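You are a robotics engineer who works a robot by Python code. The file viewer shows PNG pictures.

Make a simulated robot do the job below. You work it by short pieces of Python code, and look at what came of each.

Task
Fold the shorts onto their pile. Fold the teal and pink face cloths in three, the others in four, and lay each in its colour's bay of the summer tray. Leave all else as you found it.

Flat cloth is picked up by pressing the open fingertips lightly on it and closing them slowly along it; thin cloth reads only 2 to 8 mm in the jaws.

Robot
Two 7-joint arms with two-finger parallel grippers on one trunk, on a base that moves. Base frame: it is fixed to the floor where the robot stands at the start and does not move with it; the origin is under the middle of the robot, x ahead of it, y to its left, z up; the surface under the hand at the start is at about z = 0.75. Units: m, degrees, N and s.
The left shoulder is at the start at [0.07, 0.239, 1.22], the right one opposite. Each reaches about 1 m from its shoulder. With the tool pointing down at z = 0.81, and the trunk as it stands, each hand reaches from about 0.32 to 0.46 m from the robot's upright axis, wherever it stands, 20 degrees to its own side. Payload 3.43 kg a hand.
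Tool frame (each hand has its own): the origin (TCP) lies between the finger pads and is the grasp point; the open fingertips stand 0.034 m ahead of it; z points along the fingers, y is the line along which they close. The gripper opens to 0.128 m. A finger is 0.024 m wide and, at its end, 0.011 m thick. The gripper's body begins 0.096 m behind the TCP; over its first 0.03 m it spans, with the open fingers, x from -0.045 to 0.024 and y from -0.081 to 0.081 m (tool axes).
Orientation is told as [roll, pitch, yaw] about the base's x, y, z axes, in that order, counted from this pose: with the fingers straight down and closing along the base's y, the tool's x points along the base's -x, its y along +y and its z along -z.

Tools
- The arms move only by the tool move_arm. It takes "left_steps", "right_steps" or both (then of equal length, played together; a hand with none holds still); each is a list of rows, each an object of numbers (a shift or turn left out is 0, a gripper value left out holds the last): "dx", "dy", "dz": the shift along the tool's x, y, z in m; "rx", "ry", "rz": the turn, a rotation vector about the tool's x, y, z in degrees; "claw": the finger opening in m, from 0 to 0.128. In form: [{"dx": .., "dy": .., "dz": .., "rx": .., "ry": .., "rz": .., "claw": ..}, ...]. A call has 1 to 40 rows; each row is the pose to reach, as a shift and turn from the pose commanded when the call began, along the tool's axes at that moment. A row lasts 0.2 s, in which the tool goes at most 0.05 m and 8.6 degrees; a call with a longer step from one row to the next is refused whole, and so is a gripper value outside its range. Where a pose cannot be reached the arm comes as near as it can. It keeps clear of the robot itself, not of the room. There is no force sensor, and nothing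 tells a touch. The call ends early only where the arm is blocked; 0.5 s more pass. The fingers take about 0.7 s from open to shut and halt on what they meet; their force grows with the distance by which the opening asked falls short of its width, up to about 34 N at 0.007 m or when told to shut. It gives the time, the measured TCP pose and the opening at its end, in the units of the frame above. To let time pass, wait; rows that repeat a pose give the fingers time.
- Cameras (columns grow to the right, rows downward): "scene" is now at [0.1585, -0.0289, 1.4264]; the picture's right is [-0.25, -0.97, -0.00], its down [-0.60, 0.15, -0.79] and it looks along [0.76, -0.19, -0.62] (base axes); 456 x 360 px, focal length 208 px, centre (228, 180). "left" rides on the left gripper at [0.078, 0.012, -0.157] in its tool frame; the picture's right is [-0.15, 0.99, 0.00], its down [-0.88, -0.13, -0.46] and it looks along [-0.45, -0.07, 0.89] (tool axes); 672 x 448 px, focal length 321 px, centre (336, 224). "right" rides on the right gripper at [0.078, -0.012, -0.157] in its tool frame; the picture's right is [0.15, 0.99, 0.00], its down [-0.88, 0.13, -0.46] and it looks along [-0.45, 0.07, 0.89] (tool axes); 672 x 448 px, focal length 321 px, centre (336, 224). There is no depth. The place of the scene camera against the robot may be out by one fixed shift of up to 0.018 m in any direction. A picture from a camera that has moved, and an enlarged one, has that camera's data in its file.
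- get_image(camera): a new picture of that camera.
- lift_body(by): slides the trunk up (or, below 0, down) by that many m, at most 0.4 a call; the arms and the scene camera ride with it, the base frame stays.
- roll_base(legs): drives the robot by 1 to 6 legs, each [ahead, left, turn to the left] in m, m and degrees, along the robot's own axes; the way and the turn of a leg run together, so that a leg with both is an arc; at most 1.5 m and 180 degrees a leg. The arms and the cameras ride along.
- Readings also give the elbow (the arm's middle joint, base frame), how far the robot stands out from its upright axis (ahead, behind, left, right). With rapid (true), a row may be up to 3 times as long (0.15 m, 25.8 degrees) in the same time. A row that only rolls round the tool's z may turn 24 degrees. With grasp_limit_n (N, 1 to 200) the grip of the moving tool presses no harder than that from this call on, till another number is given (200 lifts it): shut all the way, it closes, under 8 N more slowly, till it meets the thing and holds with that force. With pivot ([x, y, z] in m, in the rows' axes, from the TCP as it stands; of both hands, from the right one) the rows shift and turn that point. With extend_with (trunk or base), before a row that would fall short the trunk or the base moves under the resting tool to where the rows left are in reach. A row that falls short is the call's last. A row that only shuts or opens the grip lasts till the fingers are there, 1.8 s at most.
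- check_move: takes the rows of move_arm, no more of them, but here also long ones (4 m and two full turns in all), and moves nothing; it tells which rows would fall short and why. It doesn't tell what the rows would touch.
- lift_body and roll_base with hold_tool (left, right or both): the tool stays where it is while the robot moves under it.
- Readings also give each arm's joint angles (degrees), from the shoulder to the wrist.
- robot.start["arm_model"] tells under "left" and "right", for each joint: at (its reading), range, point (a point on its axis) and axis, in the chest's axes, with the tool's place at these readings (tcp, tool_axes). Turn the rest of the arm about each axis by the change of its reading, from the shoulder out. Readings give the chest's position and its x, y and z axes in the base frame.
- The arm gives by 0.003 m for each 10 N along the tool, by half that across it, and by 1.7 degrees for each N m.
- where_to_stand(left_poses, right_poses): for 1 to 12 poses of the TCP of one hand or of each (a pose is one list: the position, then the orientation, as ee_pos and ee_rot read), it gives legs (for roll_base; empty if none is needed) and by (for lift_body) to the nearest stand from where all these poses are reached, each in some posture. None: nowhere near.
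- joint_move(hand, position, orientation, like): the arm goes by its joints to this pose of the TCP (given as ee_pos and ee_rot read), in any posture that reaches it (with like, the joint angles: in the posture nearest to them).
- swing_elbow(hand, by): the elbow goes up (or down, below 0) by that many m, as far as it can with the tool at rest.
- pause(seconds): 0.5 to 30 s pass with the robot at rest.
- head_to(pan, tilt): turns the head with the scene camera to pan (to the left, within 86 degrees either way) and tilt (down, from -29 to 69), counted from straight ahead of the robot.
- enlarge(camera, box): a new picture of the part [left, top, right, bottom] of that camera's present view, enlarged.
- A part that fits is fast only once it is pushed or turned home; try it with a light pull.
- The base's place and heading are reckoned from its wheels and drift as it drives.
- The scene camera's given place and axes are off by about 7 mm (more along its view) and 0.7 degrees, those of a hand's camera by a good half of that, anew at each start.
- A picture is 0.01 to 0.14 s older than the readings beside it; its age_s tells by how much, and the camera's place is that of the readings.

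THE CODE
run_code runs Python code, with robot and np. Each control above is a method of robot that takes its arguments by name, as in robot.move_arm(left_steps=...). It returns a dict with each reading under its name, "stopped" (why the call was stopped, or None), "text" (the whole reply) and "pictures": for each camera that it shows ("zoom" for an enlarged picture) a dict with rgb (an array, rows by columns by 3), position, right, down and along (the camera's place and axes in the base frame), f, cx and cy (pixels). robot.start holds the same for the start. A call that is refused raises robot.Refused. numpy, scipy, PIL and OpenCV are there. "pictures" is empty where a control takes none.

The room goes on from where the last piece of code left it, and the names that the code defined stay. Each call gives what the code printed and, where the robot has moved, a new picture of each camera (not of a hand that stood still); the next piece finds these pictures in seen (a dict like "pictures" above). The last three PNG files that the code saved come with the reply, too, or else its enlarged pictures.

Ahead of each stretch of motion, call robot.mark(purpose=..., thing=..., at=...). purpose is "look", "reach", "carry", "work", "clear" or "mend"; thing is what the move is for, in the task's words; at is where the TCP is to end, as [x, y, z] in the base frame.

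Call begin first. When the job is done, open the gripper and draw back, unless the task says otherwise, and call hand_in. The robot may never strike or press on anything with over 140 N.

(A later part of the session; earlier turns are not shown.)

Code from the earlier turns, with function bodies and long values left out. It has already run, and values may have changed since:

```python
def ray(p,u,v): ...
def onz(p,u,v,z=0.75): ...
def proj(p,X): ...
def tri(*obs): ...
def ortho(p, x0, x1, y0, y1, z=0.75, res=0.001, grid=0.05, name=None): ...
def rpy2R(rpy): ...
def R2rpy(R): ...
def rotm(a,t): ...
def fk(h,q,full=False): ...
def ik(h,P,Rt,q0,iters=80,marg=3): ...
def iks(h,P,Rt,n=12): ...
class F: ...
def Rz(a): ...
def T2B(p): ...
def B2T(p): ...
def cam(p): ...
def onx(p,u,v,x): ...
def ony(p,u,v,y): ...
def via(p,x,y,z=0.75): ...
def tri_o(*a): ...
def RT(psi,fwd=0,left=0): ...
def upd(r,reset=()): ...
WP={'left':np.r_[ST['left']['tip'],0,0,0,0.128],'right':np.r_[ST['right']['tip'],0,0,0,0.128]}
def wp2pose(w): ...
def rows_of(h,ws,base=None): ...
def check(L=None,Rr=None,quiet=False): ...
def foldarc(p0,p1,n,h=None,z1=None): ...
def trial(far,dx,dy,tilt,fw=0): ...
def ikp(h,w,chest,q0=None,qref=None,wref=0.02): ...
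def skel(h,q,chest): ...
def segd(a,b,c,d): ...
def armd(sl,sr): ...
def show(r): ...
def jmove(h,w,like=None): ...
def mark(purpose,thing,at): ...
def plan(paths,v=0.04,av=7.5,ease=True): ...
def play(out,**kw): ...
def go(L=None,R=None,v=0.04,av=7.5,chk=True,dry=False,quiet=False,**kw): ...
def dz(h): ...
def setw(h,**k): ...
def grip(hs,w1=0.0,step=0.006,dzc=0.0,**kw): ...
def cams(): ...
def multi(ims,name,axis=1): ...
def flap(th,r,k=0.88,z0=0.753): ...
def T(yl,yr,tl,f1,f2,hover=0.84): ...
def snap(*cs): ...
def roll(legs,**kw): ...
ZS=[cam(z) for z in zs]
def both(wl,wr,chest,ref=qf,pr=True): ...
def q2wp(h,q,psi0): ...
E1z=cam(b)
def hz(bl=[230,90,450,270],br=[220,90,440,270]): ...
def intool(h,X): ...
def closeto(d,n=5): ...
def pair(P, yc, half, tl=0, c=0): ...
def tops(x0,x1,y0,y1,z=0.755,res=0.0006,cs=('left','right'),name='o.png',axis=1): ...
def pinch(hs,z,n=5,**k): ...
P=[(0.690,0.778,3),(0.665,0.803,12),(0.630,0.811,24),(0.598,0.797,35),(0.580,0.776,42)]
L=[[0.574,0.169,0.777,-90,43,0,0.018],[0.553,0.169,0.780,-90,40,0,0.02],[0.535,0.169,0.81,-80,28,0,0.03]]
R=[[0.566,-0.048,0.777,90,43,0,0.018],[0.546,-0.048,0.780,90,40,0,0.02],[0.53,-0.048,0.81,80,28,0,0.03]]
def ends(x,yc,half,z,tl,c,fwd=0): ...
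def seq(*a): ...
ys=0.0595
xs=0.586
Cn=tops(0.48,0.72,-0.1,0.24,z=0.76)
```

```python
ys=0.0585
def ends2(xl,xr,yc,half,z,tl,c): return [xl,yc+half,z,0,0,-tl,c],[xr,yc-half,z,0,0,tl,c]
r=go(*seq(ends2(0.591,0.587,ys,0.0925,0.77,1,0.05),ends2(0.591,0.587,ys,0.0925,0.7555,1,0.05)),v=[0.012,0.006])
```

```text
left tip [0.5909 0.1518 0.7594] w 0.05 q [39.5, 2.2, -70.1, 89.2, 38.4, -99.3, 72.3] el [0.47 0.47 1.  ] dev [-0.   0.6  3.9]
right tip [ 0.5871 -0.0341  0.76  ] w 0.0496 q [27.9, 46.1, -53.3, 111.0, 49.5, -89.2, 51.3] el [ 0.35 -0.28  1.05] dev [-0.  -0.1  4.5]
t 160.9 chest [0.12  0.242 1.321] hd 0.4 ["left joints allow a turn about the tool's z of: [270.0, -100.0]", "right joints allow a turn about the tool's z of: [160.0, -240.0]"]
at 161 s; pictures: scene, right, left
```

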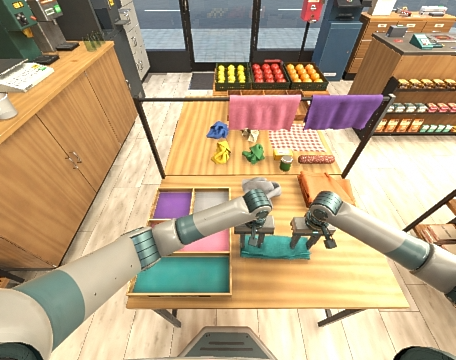

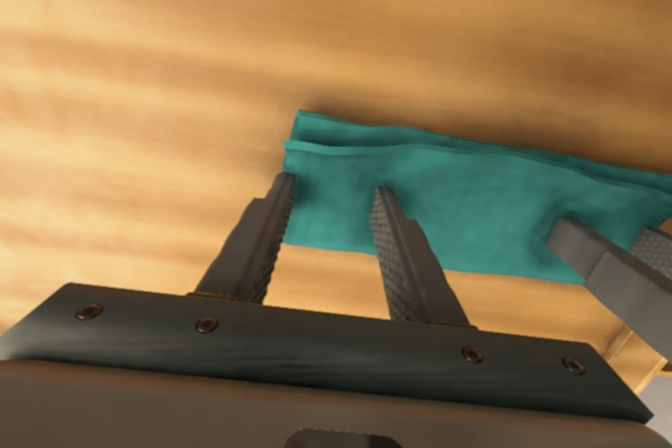

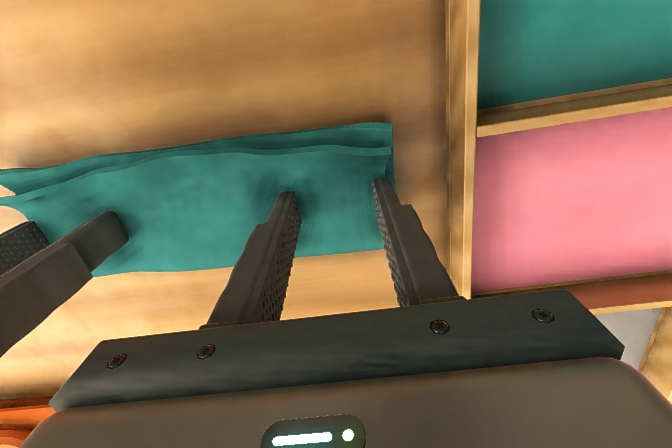

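```python
def endpinch(xl,xr,yc,half,z,w0=0.05,w1=0.018,tl1=5.5,n=6):
    rows=[]
    for i in range(n):
        t=(i+1)/n
        rows.append(ends2(xl,xr,yc,half-(w0-w1)/2*t,z+0.001*t,1+(tl1-1)*t**1.5,w0+(w1-w0)*t))
    for c in (0.009,0.0): rows.append(ends2(xl,xr,yc,half-(w0-w1)/2,z+0.001,tl1,c))
    L,R=seq(*rows);r=play({'left':np.array(L),'right':np.array(R)});show(r);return r
mark('work','teal face cloth',[0.591,0.135,0.79])
r=endpinch(0.591,0.587,ys,0.0925,0.7555)
ZL,ZR=hz([220,90,460,290],[220,90,460,290])
```

```text
left tip [0.5918 0.1362 0.7606] w 0.0125 q [38.6, 2.4, -68.7, 89.6, 38.9, -96.1, 71.2] el [0.46 0.47 0.99] dev [0.8 0.9 4.2]
right tip [ 0.5873 -0.0191  0.7594] w 0.0115 q [27.0, 46.2, -51.9, 111.0, 52.0, -86.3, 50.2] el [ 0.35 -0.29  1.05] dev [ 0.2 -1.   3. ]
t 163.1 chest [0.12  0.242 1.321] hd 0.4 ["left joints allow a turn about the tool's z of: [270.0, -100.0]", "right joints allow a turn about the tool's z of: [160.0, -240.0]"]
at 163 s; pictures: scene, right, left, z.png
```

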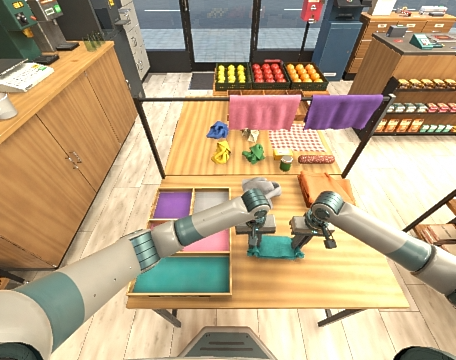

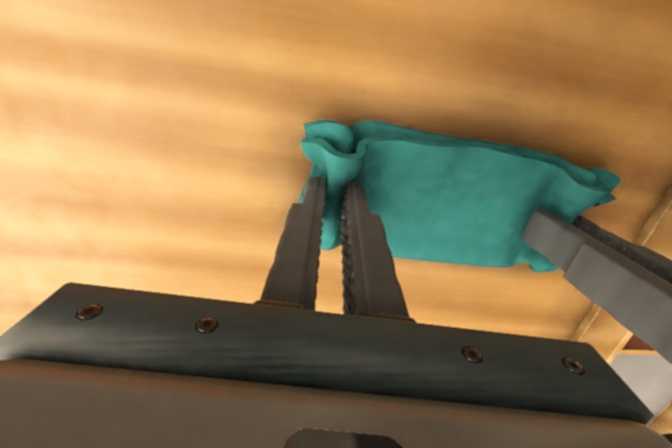

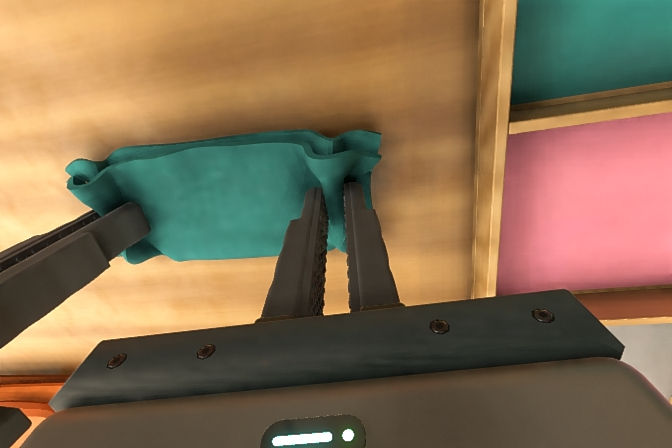

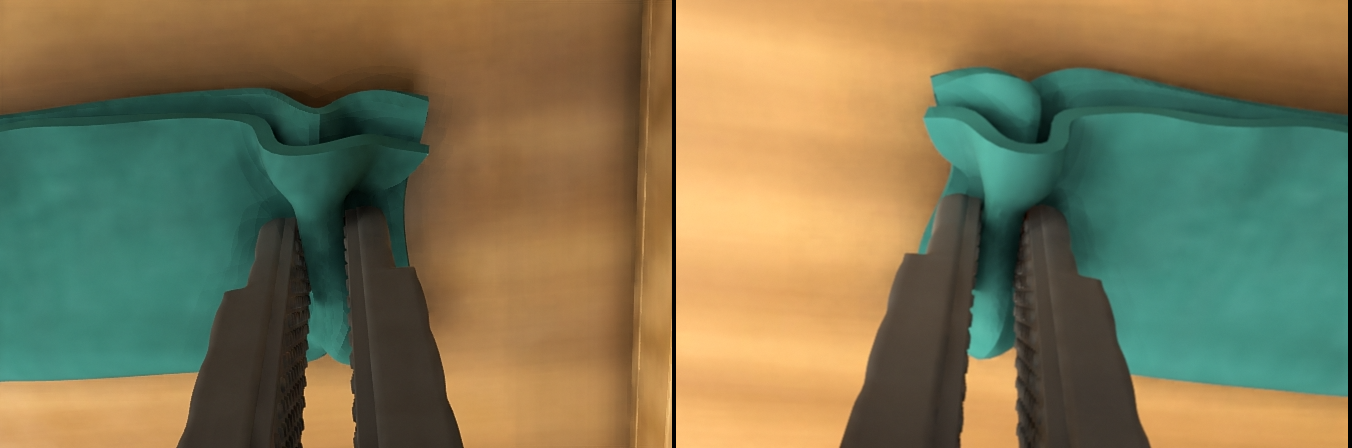

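```python
mark('carry','teal face cloth',[0.49,0.485,0.80])
hf=0.0765
r=go(*seq(ends2(0.591,0.587,ys,hf,0.80,6,0),ends2(0.575,0.572,0.13,hf,0.835,6,0),ends2(0.50,0.498,0.36,hf,0.835,6,0),ends2(0.488,0.487,0.408,hf,0.815,6,0)),v=[0.013,0.025,0.03,0.02])
Cn=snap()
multi([ortho(Cn[c],0.38,0.62,0.2,0.62,z=z,res=0.0007,grid=0.02) for c,z in(('left',0.757),('right',0.757))],'o.png')
multi([ortho(Cn[c],0.38,0.62,0.2,0.62,z=z,res=0.0007,grid=0.02) for c,z in(('left',0.785),('right',0.785))],'o2.png')
```

```text
left tip [0.4875 0.4846 0.8143] w 0.0119 q [30.3, 54.3, -63.0, 131.7, 52.5, -86.9, 67.9] el [0.34 0.81 1.09] dev [-0.4  0.1 -0.7]
right tip [0.487  0.332  0.8162] w 0.0111 q [45.1, 9.1, -83.1, 113.4, 47.0, -98.6, 95.8] el [ 0.5  -0.03  1.02] dev [0.1 0.5 1.2]
t 168.2 chest [0.121 0.245 1.32 ] hd 0.4 ["left joints allow a turn about the tool's z of: [270.0, -130.0]", "right joints allow a turn about the tool's z of: [90.0, -320.0]"]
at 168 s; pictures: scene, right, left, o.png, o2.png
```

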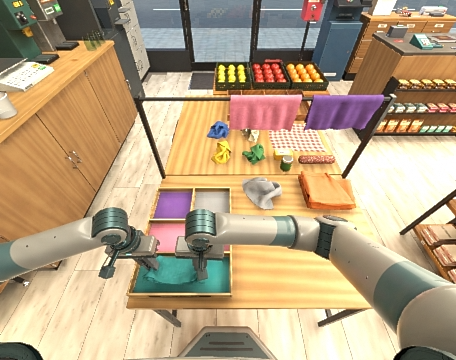

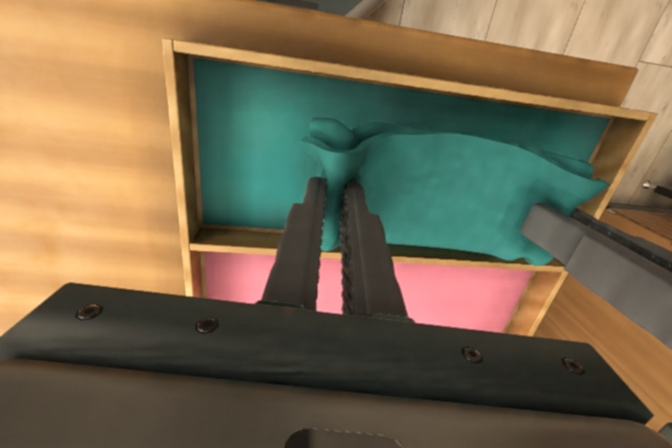

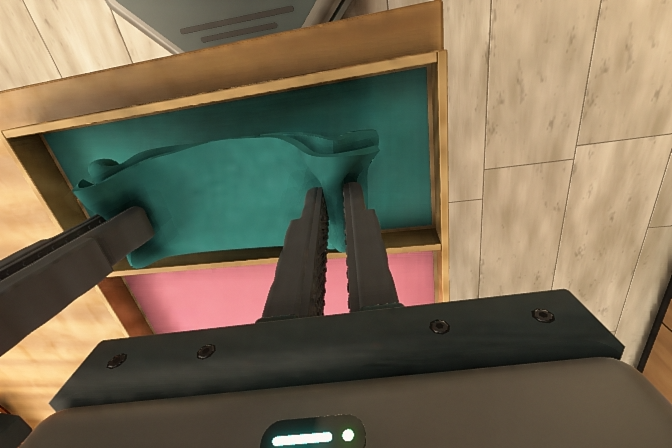

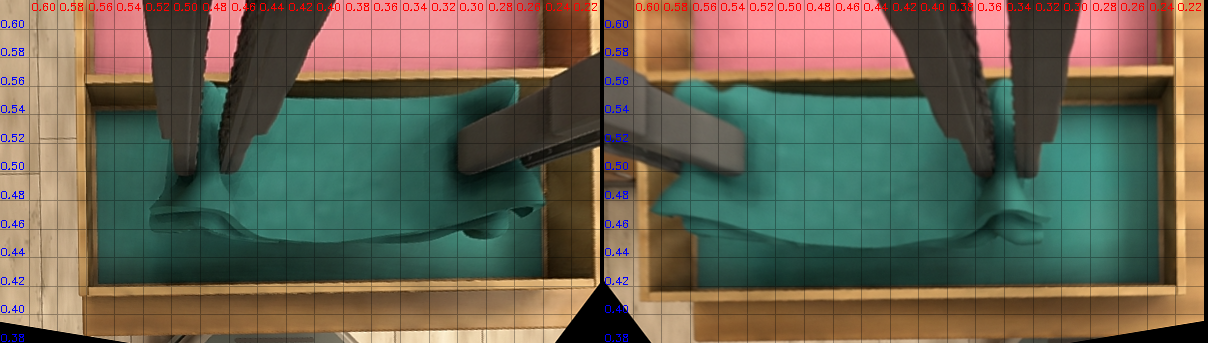

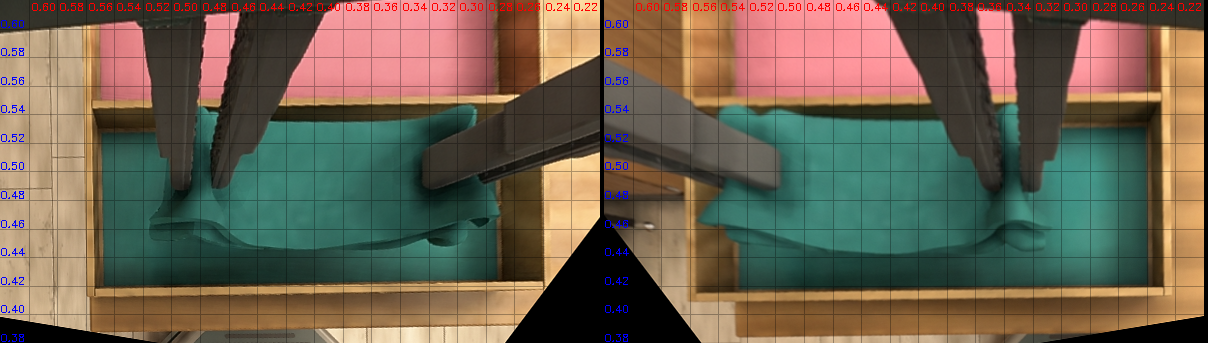

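```python
yb=0.396
r=go(*seq(ends2(0.485,0.485,yb,hf,0.79,6,0),ends2(0.485,0.485,yb,hf,0.768,6,0)),v=[0.013,0.008],quiet=True);print(dz('left'),dz('right'))
for z in (0.764,0.761,0.758):
    if min(dz('left'),dz('right'))>1.5: break
    r=go(*seq(ends2(0.485,0.485,yb,hf,z,6,0)),chk=False,quiet=True);print(z,dz('left'),dz('right'))
show(r)
```

```text
1.4862555574786107 4.586255557478602
0.764 5.386255557478736 5.886255557478681
left tip [0.4847 0.4715 0.7694] w 0.0118 q [27.1, 51.2, -65.1, 126.6, 47.1, -83.5, 66.5] el [0.33 0.8  1.07] dev [-0.4 -1.   5.4]
right tip [0.4832 0.3212 0.7699] w 0.0111 q [42.0, 11.2, -85.2, 110.1, 43.1, -93.5, 92.7] el [ 0.48 -0.05  1.  ] dev [-1.9  1.5  5.9]
t 170.2 chest [0.12  0.245 1.32 ] hd 0.4 ["left joints allow a turn about the tool's z of: [280.0, -150.0]", "right joints allow a turn about the tool's z of: [120.0, -310.0]"]
at 170 s; pictures: scene, right, left
```

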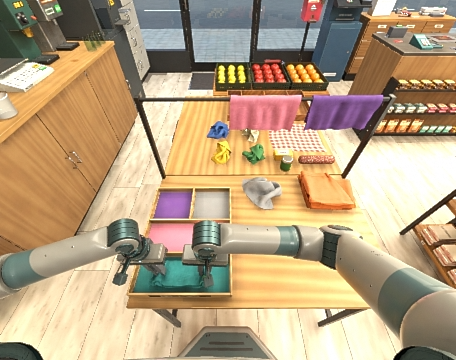

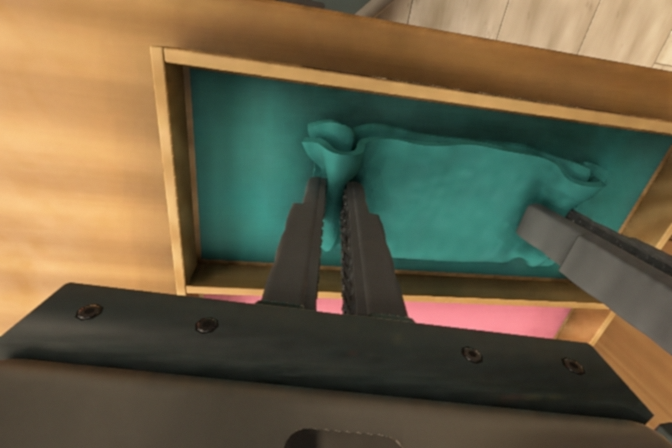

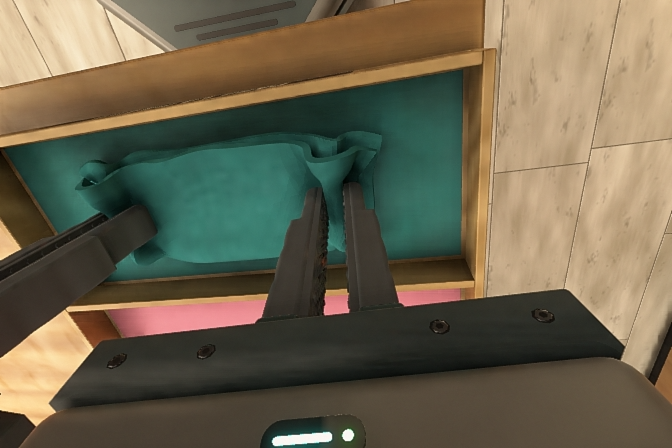

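```python
def endrelease(xl,xr,yc,half,z,w0=0.014,w1=0.05,tl0=6,n=6,out=0.0165):
    rows=[ends2(xl,xr,yc,half,z,tl0,w0)]
    for i in range(n):
        t=(i+1)/n
        rows.append(ends2(xl,xr,yc,half+out*t,z,1+(tl0-1)*(1-t)**1.5,w0+(w1-w0)*t))
    rows.append(rows[-1])
    L,R=seq(*rows);return play({'left':np.array(L),'right':np.array(R)})
mark('clear','teal face cloth',[0.5,0.49,0.87])
r=endrelease(0.485,0.485,yb,hf,0.7675)
r=go(*seq(ends2(0.485,0.485,yb,0.093,0.79,1,0.05),ends2(0.50,0.50,yb,0.10,0.85,1,0.05)),v=[0.012,0.025])
```

```text
left tip [0.4995 0.497  0.8493] w 0.0499 q [34.8, 52.9, -61.6, 134.2, 55.2, -96.4, 70.3] el [0.36 0.81 1.09] dev [-0.5  1.  -0.7]
right tip [0.4994 0.2963 0.8523] w 0.0495 q [54.6, 10.6, -86.9, 116.6, 56.5, -100.6, 101.6] el [ 0.54 -0.04  1.07] dev [-0.6  0.5  2.3]
t 174.0 chest [0.121 0.244 1.319] hd 0.4 ["left joints allow a turn about the tool's z of: [260.0, -110.0]", "right joints allow a turn about the tool's z of: [80.0, -300.0]"]
at 174 s; pictures: scene, right, left
```

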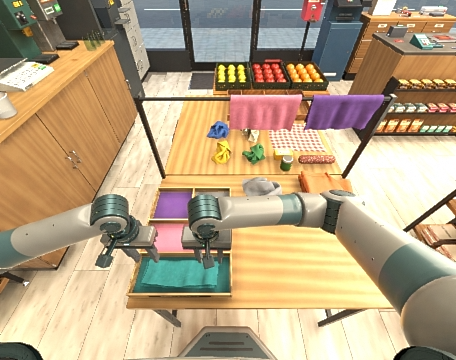

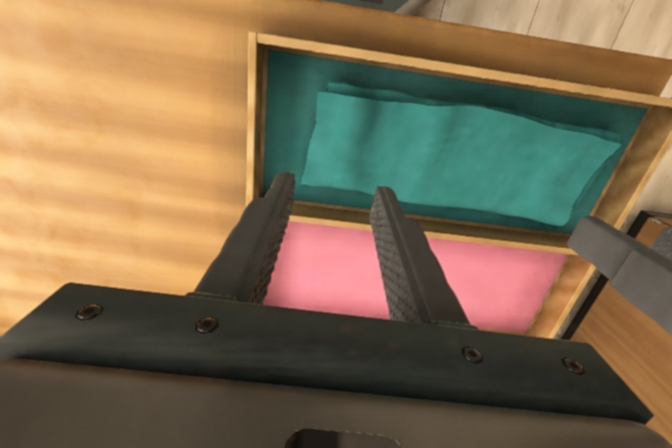

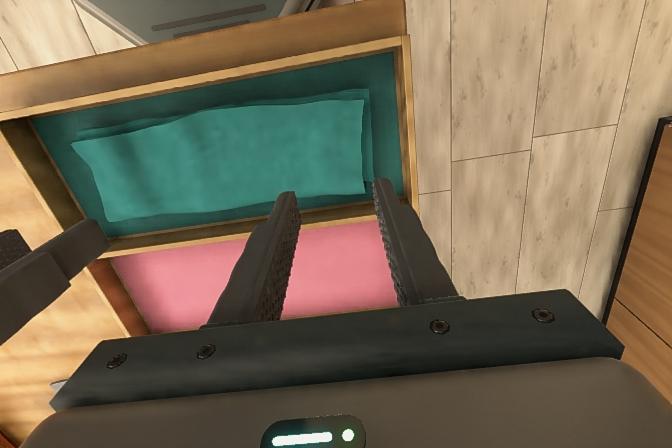

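```python
mark('reach','pink face cloth',[0.82,0.224,1.017])
L=[[0.60,0.42,0.90,-40,20,-2,0.06],[0.73,0.30,0.97,-80,65,-3,0.06],[0.85,0.224,1.03,-90,122,-3,0.06]]
R=[[0.60,0.20,0.90,40,20,2,0.06],[0.73,0.08,0.97,80,65,3,0.06],[0.85,0.013,1.03,90,122,3,0.06]]
r=go(L,R)
P1=snap()
ZL1,ZR1=hz([250,90,430,270],[240,90,420,270])
```

```text
left tip [0.8502 0.2235 1.0296] w 0.06 q [56.7, 7.4, -110.9, 72.9, -62.9, -95.2, 30.9] el [0.54 0.51 1.07] dev [ 0.1 -0.4 -0.2]
right tip [0.8494 0.0101 1.0294] w 0.0596 q [61.2, 34.6, -117.7, 85.8, -67.7, -95.8, 46.0] el [ 0.51 -0.21  1.13] dev [-0.6 -2.8 -0.6]
t 180.0 chest [0.123 0.243 1.319] hd 0.4 ["left joints allow a turn about the tool's z of: [220.0, -140.0]", "right joints allow a turn about the tool's z of: [130.0, -230.0]"]
at 180 s; pictures: scene, right, left, z.png
```

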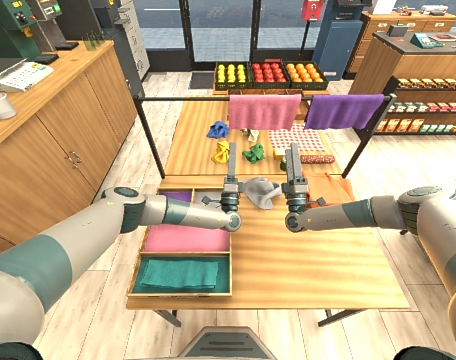

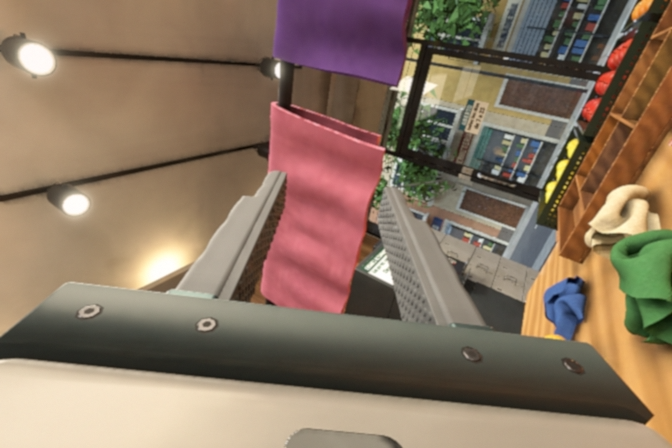

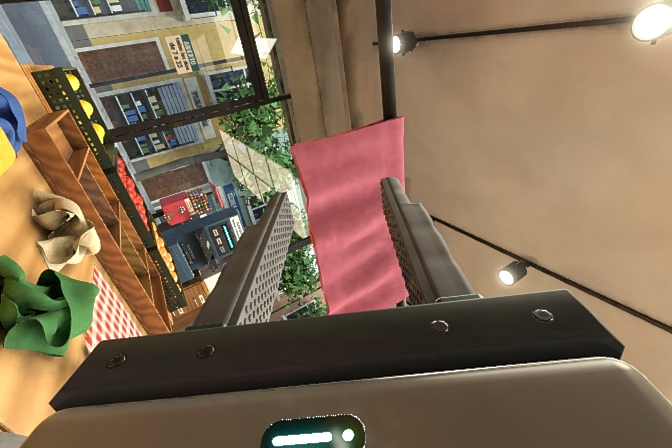

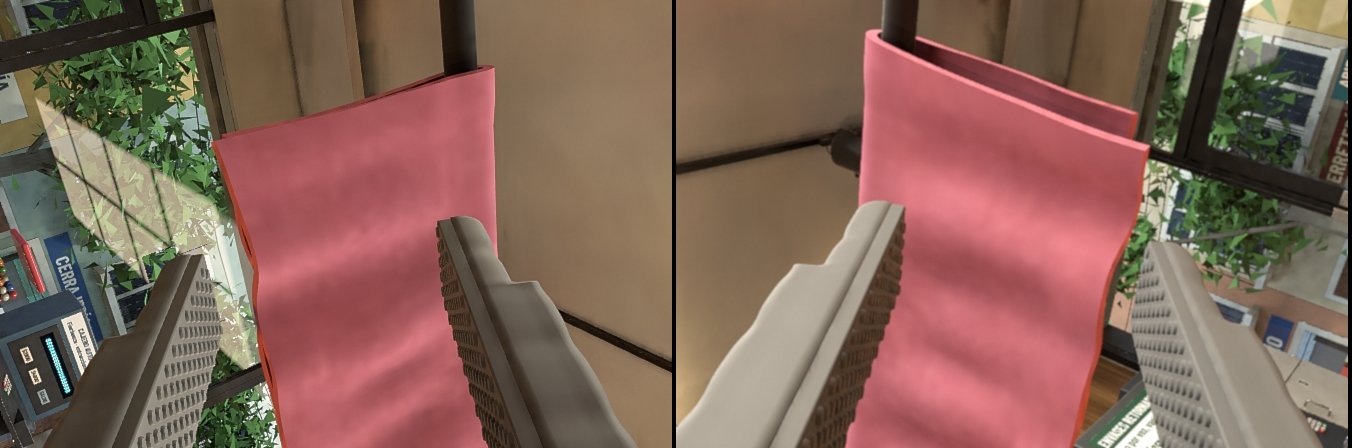

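```python
print('BL',tri((ZL1,216,144),(E1z,188,118)),onx(ZL1,216,144,0.937))
print('BR',tri((ZR1,472,148),(E1z,164,318)),tri((ZR1,472,148),(ZS[1],309,259)),onx(ZR1,472,148,0.932))
print('purple BL',onx(P1['right'],398,85,0.93),tri((P1['right'],398,85),(E1z,156,360)))
mark('reach','pink face cloth',[0.915,0.224,1.04])
L=[[0.895,0.223,1.029,-90,125,-3,0.06],[0.943,0.223,1.061,-90,125,-3,0.06]]
R=[[0.892,0.013,1.023,90,125,3,0.06],[0.940,0.013,1.055,90,125,3,0.06]]
r=go(L,R,v=[0.02,0.012])
ZL,ZR=hz()
```

```text
BL (array([0.9393, 0.2341, 1.0413]), [array([ 0.7, -0. ]), array([-0.5, -0.3])]) [0.937  0.2349 1.0402]
BR (array([0.9514, 0.0023, 1.0449]), [array([-1. , -0.3]), array([-0.6, -0.2])]) (array([0.9427, 0.0033, 1.0391]), [array([ 2.9, 11.7]), array([ 4.2, -2. ])]) [ 0.932  -0.0035  1.0369]
purple BL [ 0.93   -0.0528  1.037 ] (array([ 0.9391, -0.0519,  1.0408]), [array([-0.2, -0.1]), array([-0.3, -0.1])])
left tip [0.9433 0.2221 1.0604] w 0.06 q [60.1, 1.7, -108.9, 53.0, -61.8, -85.9, 42.6] el [0.55 0.47 1.1 ] dev [ 0.2 -0.9 -0.5]
right tip [0.9398 0.0111 1.0535] w 0.0596 q [63.7, 28.3, -114.7, 68.5, -65.6, -88.3, 55.3] el [ 0.53 -0.17  1.13] dev [-0.2 -2.  -1.5]
t 183.0 chest [0.124 0.241 1.318] hd 0.4 ["left joints allow a turn about the tool's z of: [230.0, -130.0]", "right joints allow a turn about the tool's z of: [120.0, -240.0]"]
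at 183 s; pictures: scene, right, left, z.png
```

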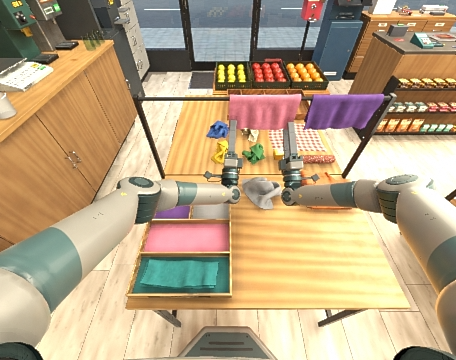

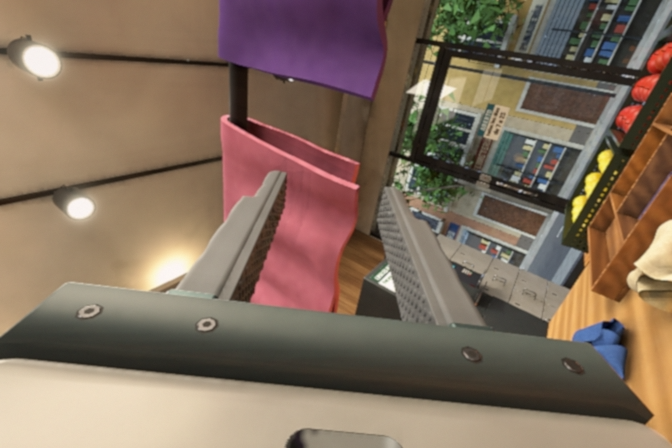

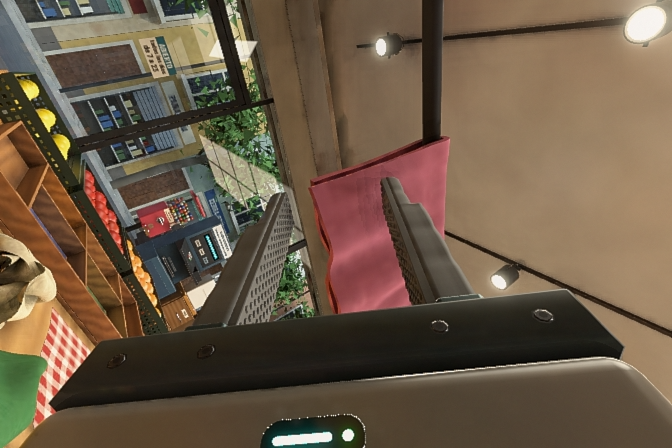

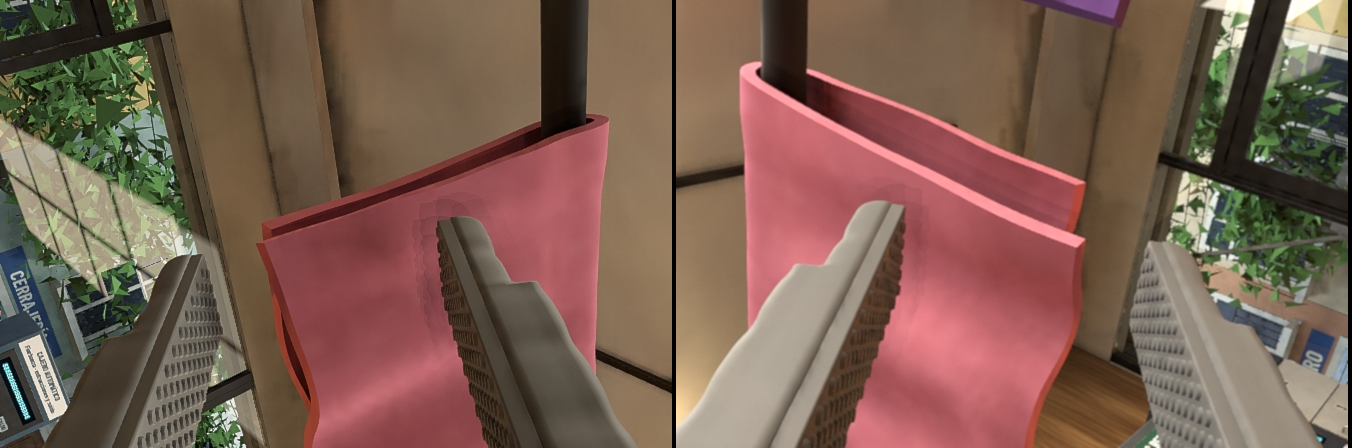

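```python
for nm,h,a,b in [('front','left',(ZL,262,244),(ZL1,216,144)),('back','left',(ZL,266,224),(ZL1,224,134)),('front','right',(ZR,405,241),(ZR1,472,148)),('back','right',(ZR,405,182),(ZR1,460,112))]:
    X,e=tri(a,b);print(nm,h,X,e,intool(h,X))
X,e=tri((ZL,266,224),(E1z,211,81));print('back left',X,e,intool('left',X))
X,e=tri((ZL,262,244),(E1z,188,118));print('front left',X,e,intool('left',X))
```

```text
front left [0.9582 0.229  1.0494] [array([-2.5,  2.5]), array([ 1.8, -1.8])] [  7.2 -17.6   5.5]
back left [0.9721 0.2277 1.059 ] [array([-2.1,  2.3]), array([ 1.5, -1.6])] [  6.8 -17.7  22.5]
front right [ 0.9385 -0.0018  1.0398] [array([1.1, 1.3]), array([-0.7, -0.9])] [12.4 10.4 -9.6]
back right [ 0.968  -0.0044  1.0589] [array([0.4, 0.5]), array([-0.2, -0.4])] [17.  11.6 25.3]
back left [0.9556 0.2352 1.0517] [array([1.6, 0.3]), array([-0.9, -0.8])] [ 13.3 -14.3   4.4]
front left [0.9358 0.2394 1.04  ] [array([3.9, 0.5]), array([-2. , -1.6])] [ 16.4 -12.5 -18.7]
at 183 s; pictures: none, as the robot has not moved
```

```python
mark('work','pink face cloth',[0.915,0.224,1.04])
def closeto(d,n=5):
    out={}
    for h,dv in d.items():
        w0=WP[h].copy();w1=w0.copy();w1[:3]+=dv;w1[6]=0
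        out[h]=np.array([w0+(w1-w0)*(i+1)/n for i in range(n)])
    r=play(out);show(r);return r
r=closeto({'left':[-0.005,0,0.003],'right':[-0.002,0,0.005]},n=4)
ZL,ZR=hz()
```

```text
left tip [0.939  0.2237 1.0629] w 0.0031 q [60.4, 2.6, -108.7, 55.7, -61.7, -86.4, 41.0] el [0.56 0.47 1.1 ] dev [ 0.9  0.7 -0.9]
right tip [0.9374 0.0129 1.0599] w 0.0024 q [64.2, 28.9, -114.6, 70.4, -65.5, -88.1, 54.0] el [ 0.53 -0.17  1.14] dev [-0.7 -0.2  0.1]
t 184.2 chest [0.124 0.241 1.318] hd 0.4 ["left joints allow a turn about the tool's z of: [230.0, -130.0]", "right joints allow a turn about the tool's z of: [120.0, -230.0]"]
at 185 s; pictures: scene, right, left, z.png
```

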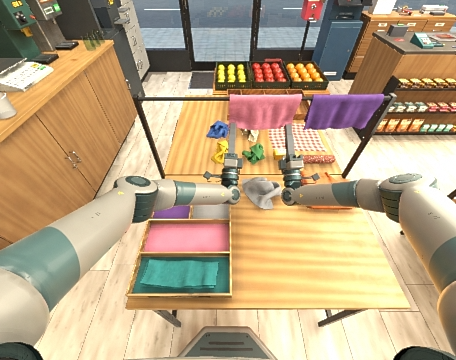

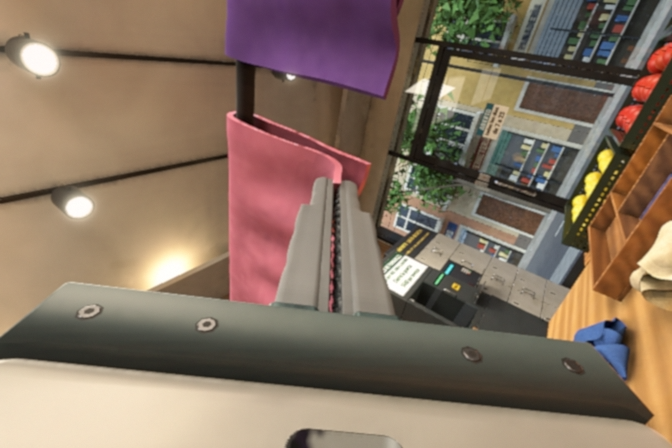

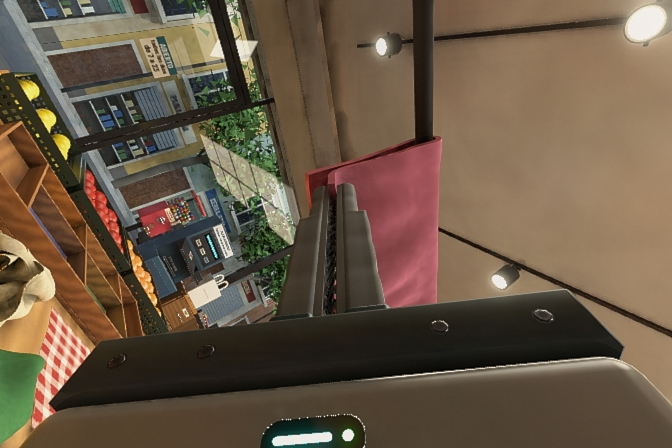

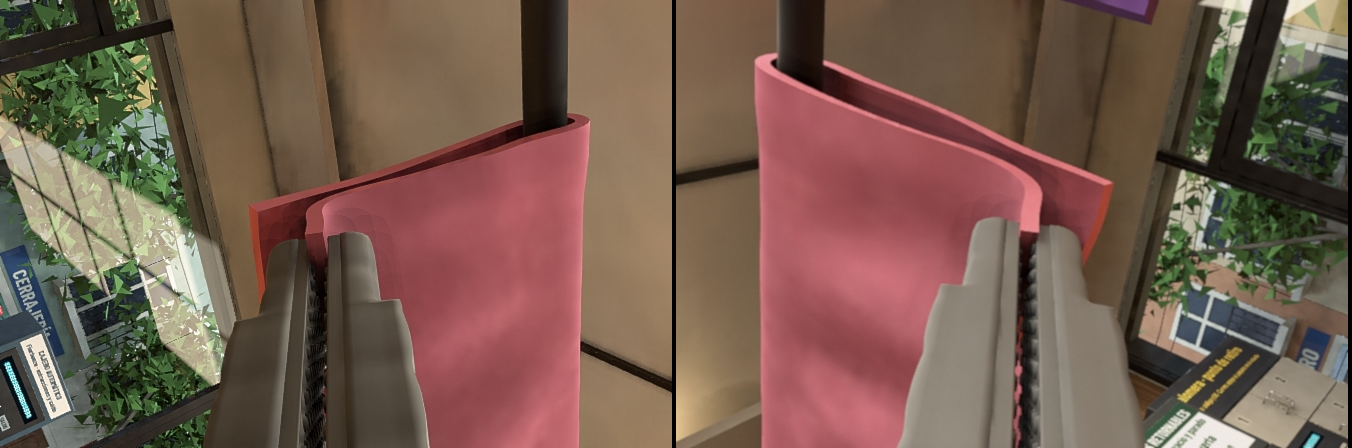

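```python
mark('carry','pink face cloth',[0.69,0.17,1.03])
r=go(*pair([(0.90,1.075,120),(0.85,1.085,112)],0.118,0.105,3),v=0.014)
ZL,ZR=hz([270,140,400,230],[270,140,400,230])
```

```text
left tip [0.8492 0.2238 1.0844] w 0.0031 q [62.7, 12.6, -107.4, 91.8, -52.0, -93.4, 19.1] el [0.56 0.55 1.12] dev [-0.7  0.8 -0.7]
right tip [0.8496 0.0138 1.0871] w 0.0025 q [69.1, 41.5, -116.9, 104.2, -57.6, -88.9, 35.8] el [ 0.5  -0.26  1.19] dev [-0.4  0.9  2. ]
t 186.7 chest [0.123 0.241 1.319] hd 0.4 ["left joints allow a turn about the tool's z of: [220.0, -170.0]", "right joints allow a turn about the tool's z of: [140.0, -220.0]"]
at 188 s; pictures: scene, right, left, z.png
```

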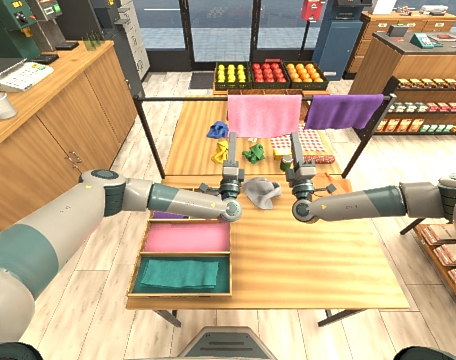

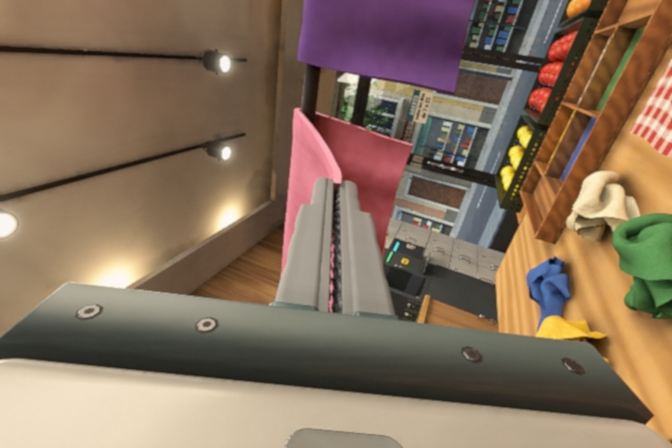

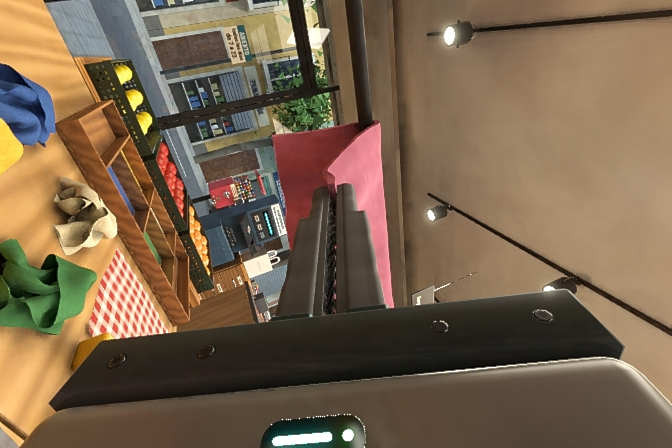

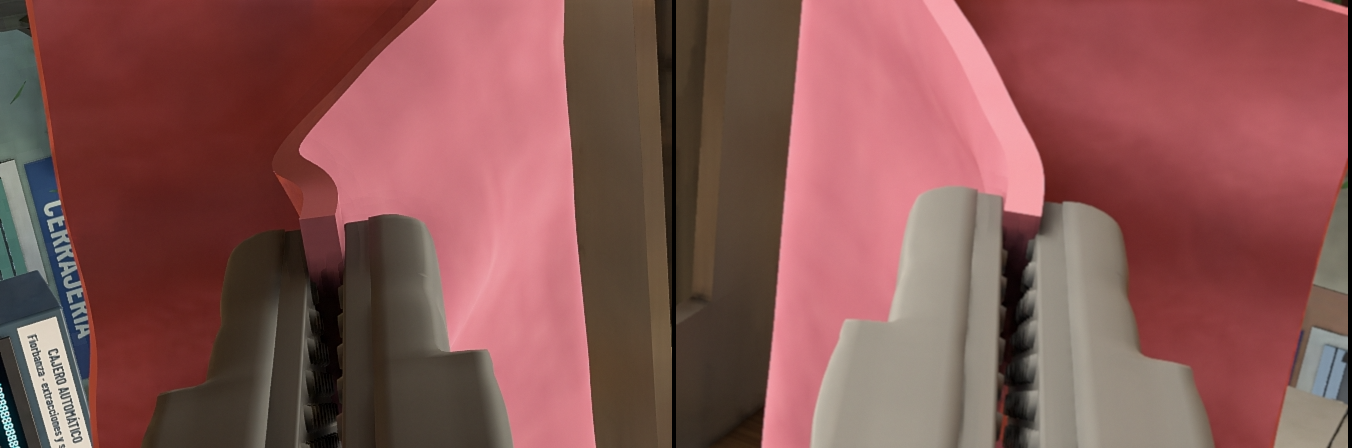

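```python
yc=0.062
r=go(*pair([(0.785,1.085,92,0.118),(0.72,1.075,62,0.112),(0.70,1.045,35,0.085),(0.70,1.005,15,yc)],yc,0.105),v=0.02)
Cn=snap()
```

```text
left tip [0.7002 0.167  1.0036] w 0.0031 q [77.5, 7.0, -83.2, 100.9, 63.4, -97.4, 0.4] el [0.6  0.51 1.23] dev [ 0.2  0.2 -1.4]
right tip [ 0.7    -0.0437  1.0049] w 0.0025 q [96.8, 54.9, -107.7, 120.9, 72.5, -72.0, -20.4] el [ 0.46 -0.33  1.34] dev [ 0.  -0.8 -0.1]
t 192.1 chest [0.121 0.24  1.319] hd 0.4 ["left joints allow a turn about the tool's z of: [180.0, -180.0]", "right joints allow a turn about the tool's z of: [200.0, -150.0]"]
at 194 s; pictures: scene, right, left
```

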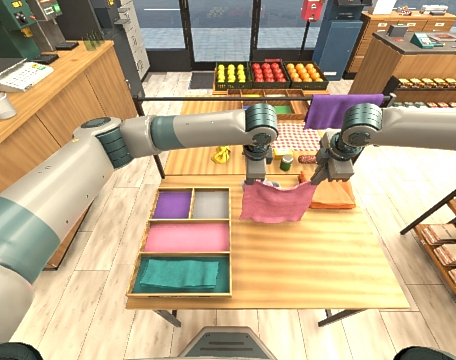

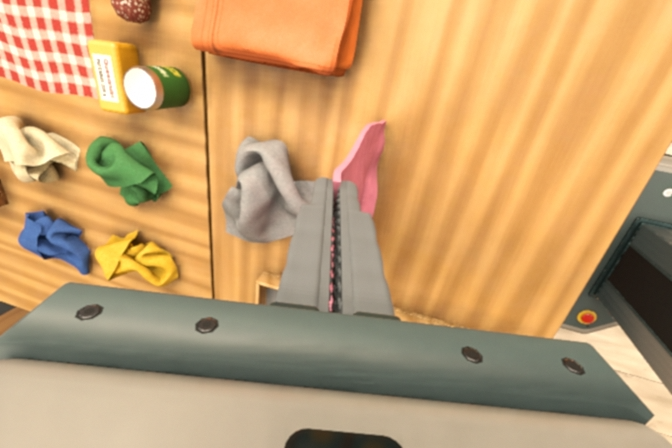

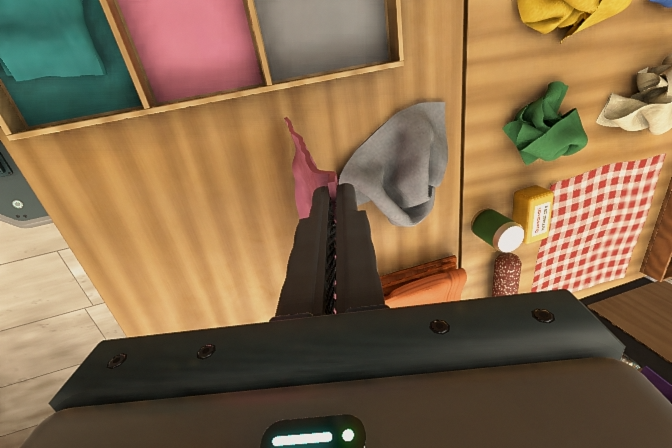

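```python
mark('work','pink face cloth',[0.51,0.167,0.87])
P=[(0.685,0.985,14,yc),(0.655,0.964,13,yc),(0.61,0.930,10,yc),(0.552,0.875,5,yc),(0.510,0.834,0,yc)]
r=go(*pair(P,yc,0.105),v=0.014)
Cn=tops(0.44,0.76,-0.1,0.24)
```

```text
left tip [0.5102 0.1671 0.8324] w 0.0031 q [58.7, 6.9, -92.8, 110.0, 58.4, -94.5, 12.4] el [0.55 0.5  1.09] dev [ 0.3  0.1 -1.6]
right tip [ 0.5116 -0.043   0.8342] w 0.0025 q [78.0, 57.2, -117.4, 130.9, 58.5, -67.4, -7.9] el [ 0.44 -0.34  1.25] dev [ 1.6 -0.1  0.2]
t 198.1 chest [0.122 0.241 1.319] hd 0.4 ["left joints allow a turn about the tool's z of: [200.0, -170.0]", "right joints allow a turn about the tool's z of: [190.0, -170.0]"]
at 198 s; pictures: scene, right, left, o.png
```

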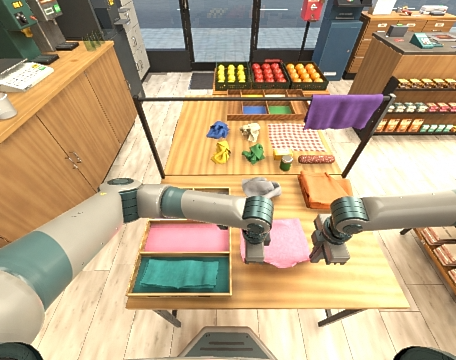

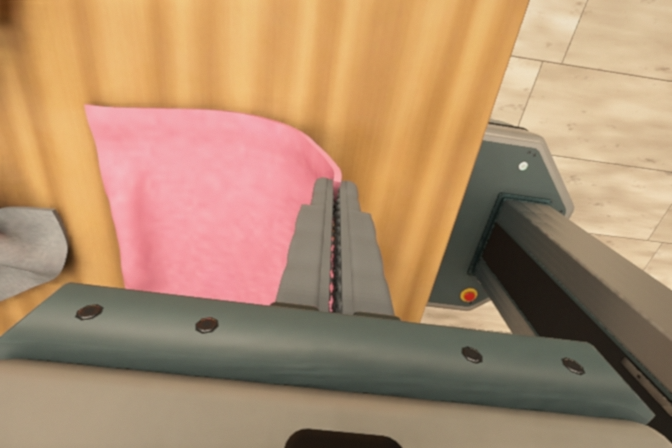

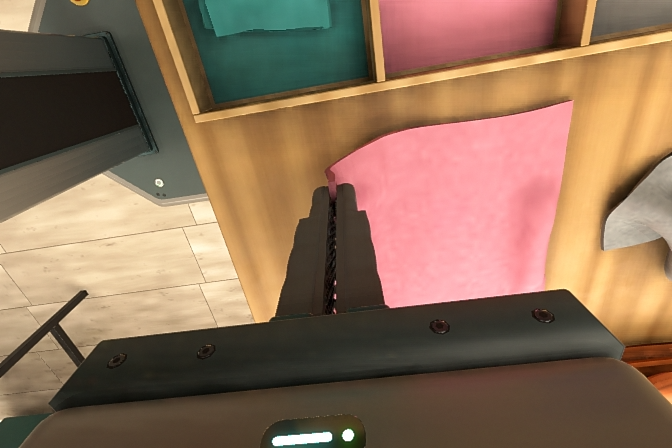

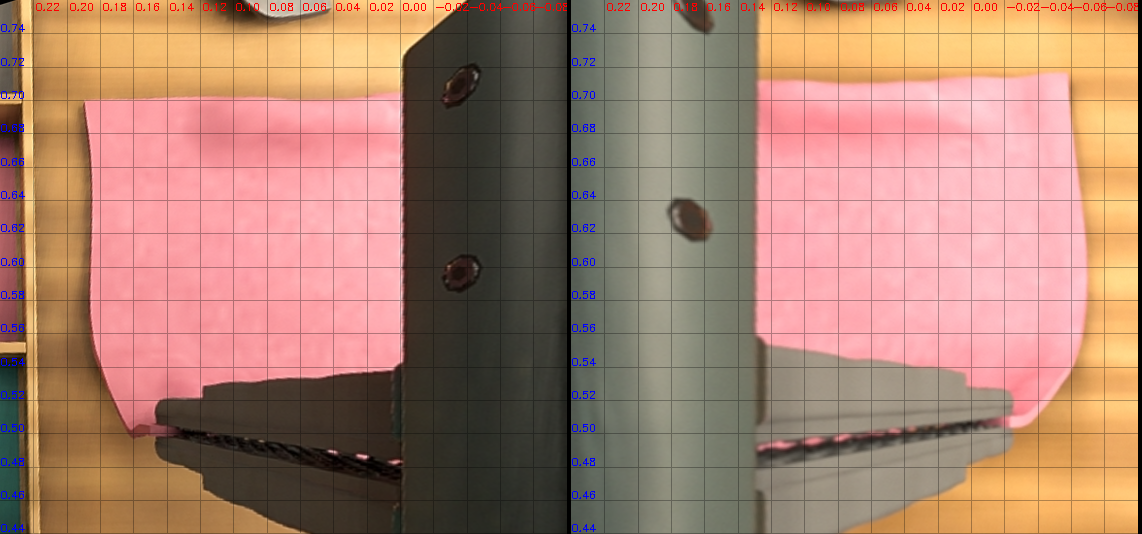

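```python
mark('work','pink face cloth',[0.62,0.167,0.795])
P=[(0.546,0.824,-14),(0.583,0.799,-28),(0.603,0.769,-38)]
L=[[x,0.168,z,-90,f,0,0] for x,z,f in P];R=[[x+d,-0.044,z,90,f,0,0] for (x,z,f),d in zip(P,(0.004,0.008,0.011))]
r=go(L,R,v=0.014)
Cn=tops(0.44,0.76,-0.1,0.24,z=0.757)
```

```text
left tip [0.6048 0.1672 0.7674] w 0.0031 q [57.4, -7.5, -83.0, 40.9, 88.5, -98.1, -41.8] el [0.54 0.4  1.1 ] dev [ 1.9 -0.7 -1.6]
right tip [ 0.6134 -0.0427  0.7682] w 0.0025 q [71.1, 31.4, -112.7, 66.6, 109.9, -85.0, -58.5] el [ 0.55 -0.19  1.18] dev [-0.6  1.2 -0.8]
t 201.5 chest [0.123 0.242 1.319] hd 0.4 ["left joints allow a turn about the tool's z of: [130.0, -210.0]", "right joints allow a turn about the tool's z of: [240.0, -110.0]"]
at 201 s; pictures: scene, right, left, o.png
```

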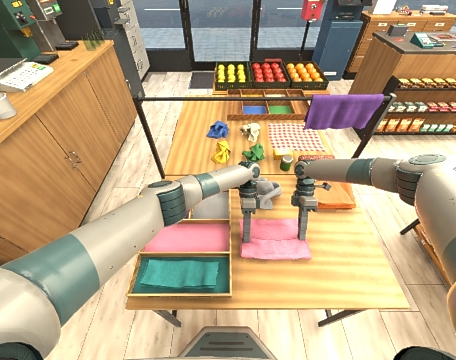

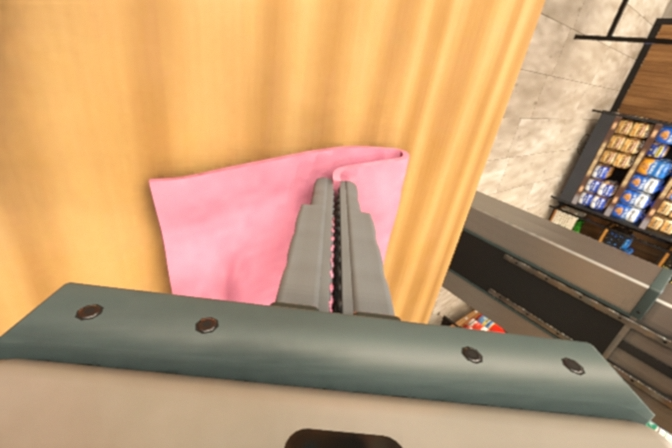

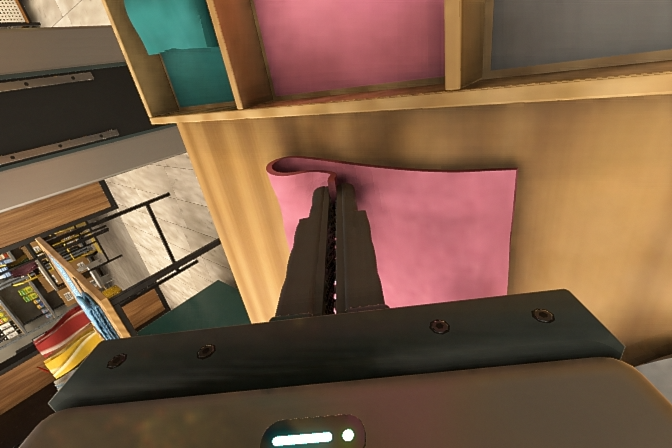

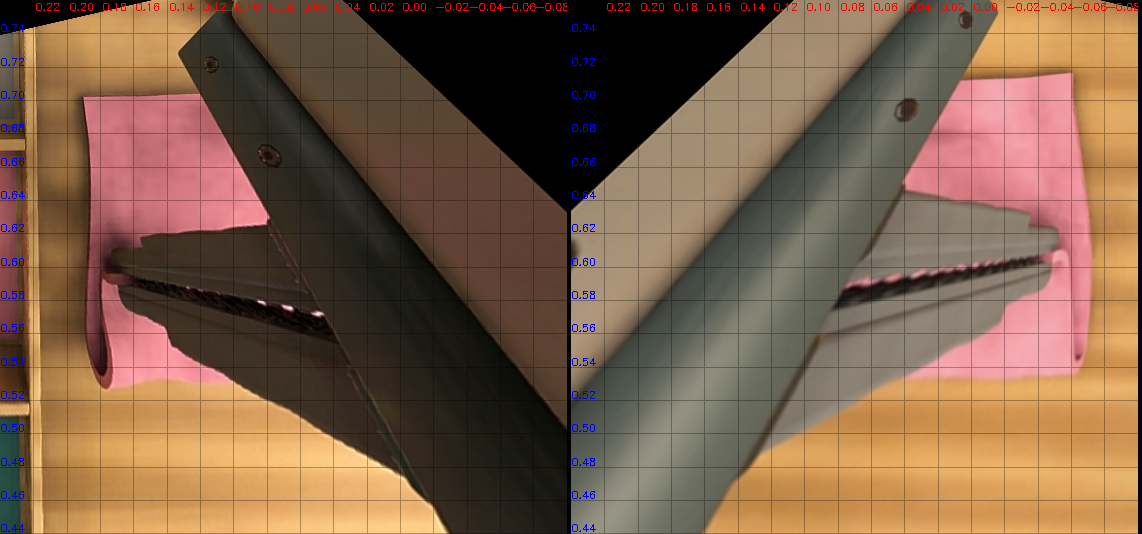

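```python
mark('clear','pink face cloth',[0.64,0.17,0.82])
P=[(0.605,0.773,-38,0.018),(0.623,0.777,-36,0.02),(0.65,0.795,-25,0.03)]
L=[[x,0.169,z,-90,f,0,c] for x,z,f,c in P]+[[0.690,0.172,0.785,-90,-4,0,0.036]]
R=[[x+0.011,-0.044,z,90,f,0,c] for x,z,f,c in P]+[[0.702,-0.044,0.785,90,-4,0,0.036]]
r=go(L[:3],R[:3],v=[0.003,0.01,0.015],quiet=True)
mark('reach','pink face cloth',[0.69,0.172,0.81])
r=go(L[3:],R[3:],v=0.02)
Cn=tops(0.44,0.76,-0.1,0.24,z=0.755)
```

```text
left tip [0.6888 0.1732 0.7853] w 0.0356 q [62.8, 3.3, -89.5, 72.6, 67.8, -82.4, -19.7] el [0.57 0.48 1.13] dev [-1.2  1.2  0.3]
right tip [ 0.7006 -0.0461  0.7851] w 0.0363 q [79.5, 40.8, -116.1, 89.9, 84.2, -59.5, -37.8] el [ 0.52 -0.25  1.25] dev [-1.4 -2.3  0.1]
t 205.4 chest [0.124 0.241 1.319] hd 0.4 ["left joints allow a turn about the tool's z of: [150.0, -220.0]", "right joints allow a turn about the tool's z of: [210.0, -130.0]"]
at 205 s; pictures: scene, right, left, o.png
```

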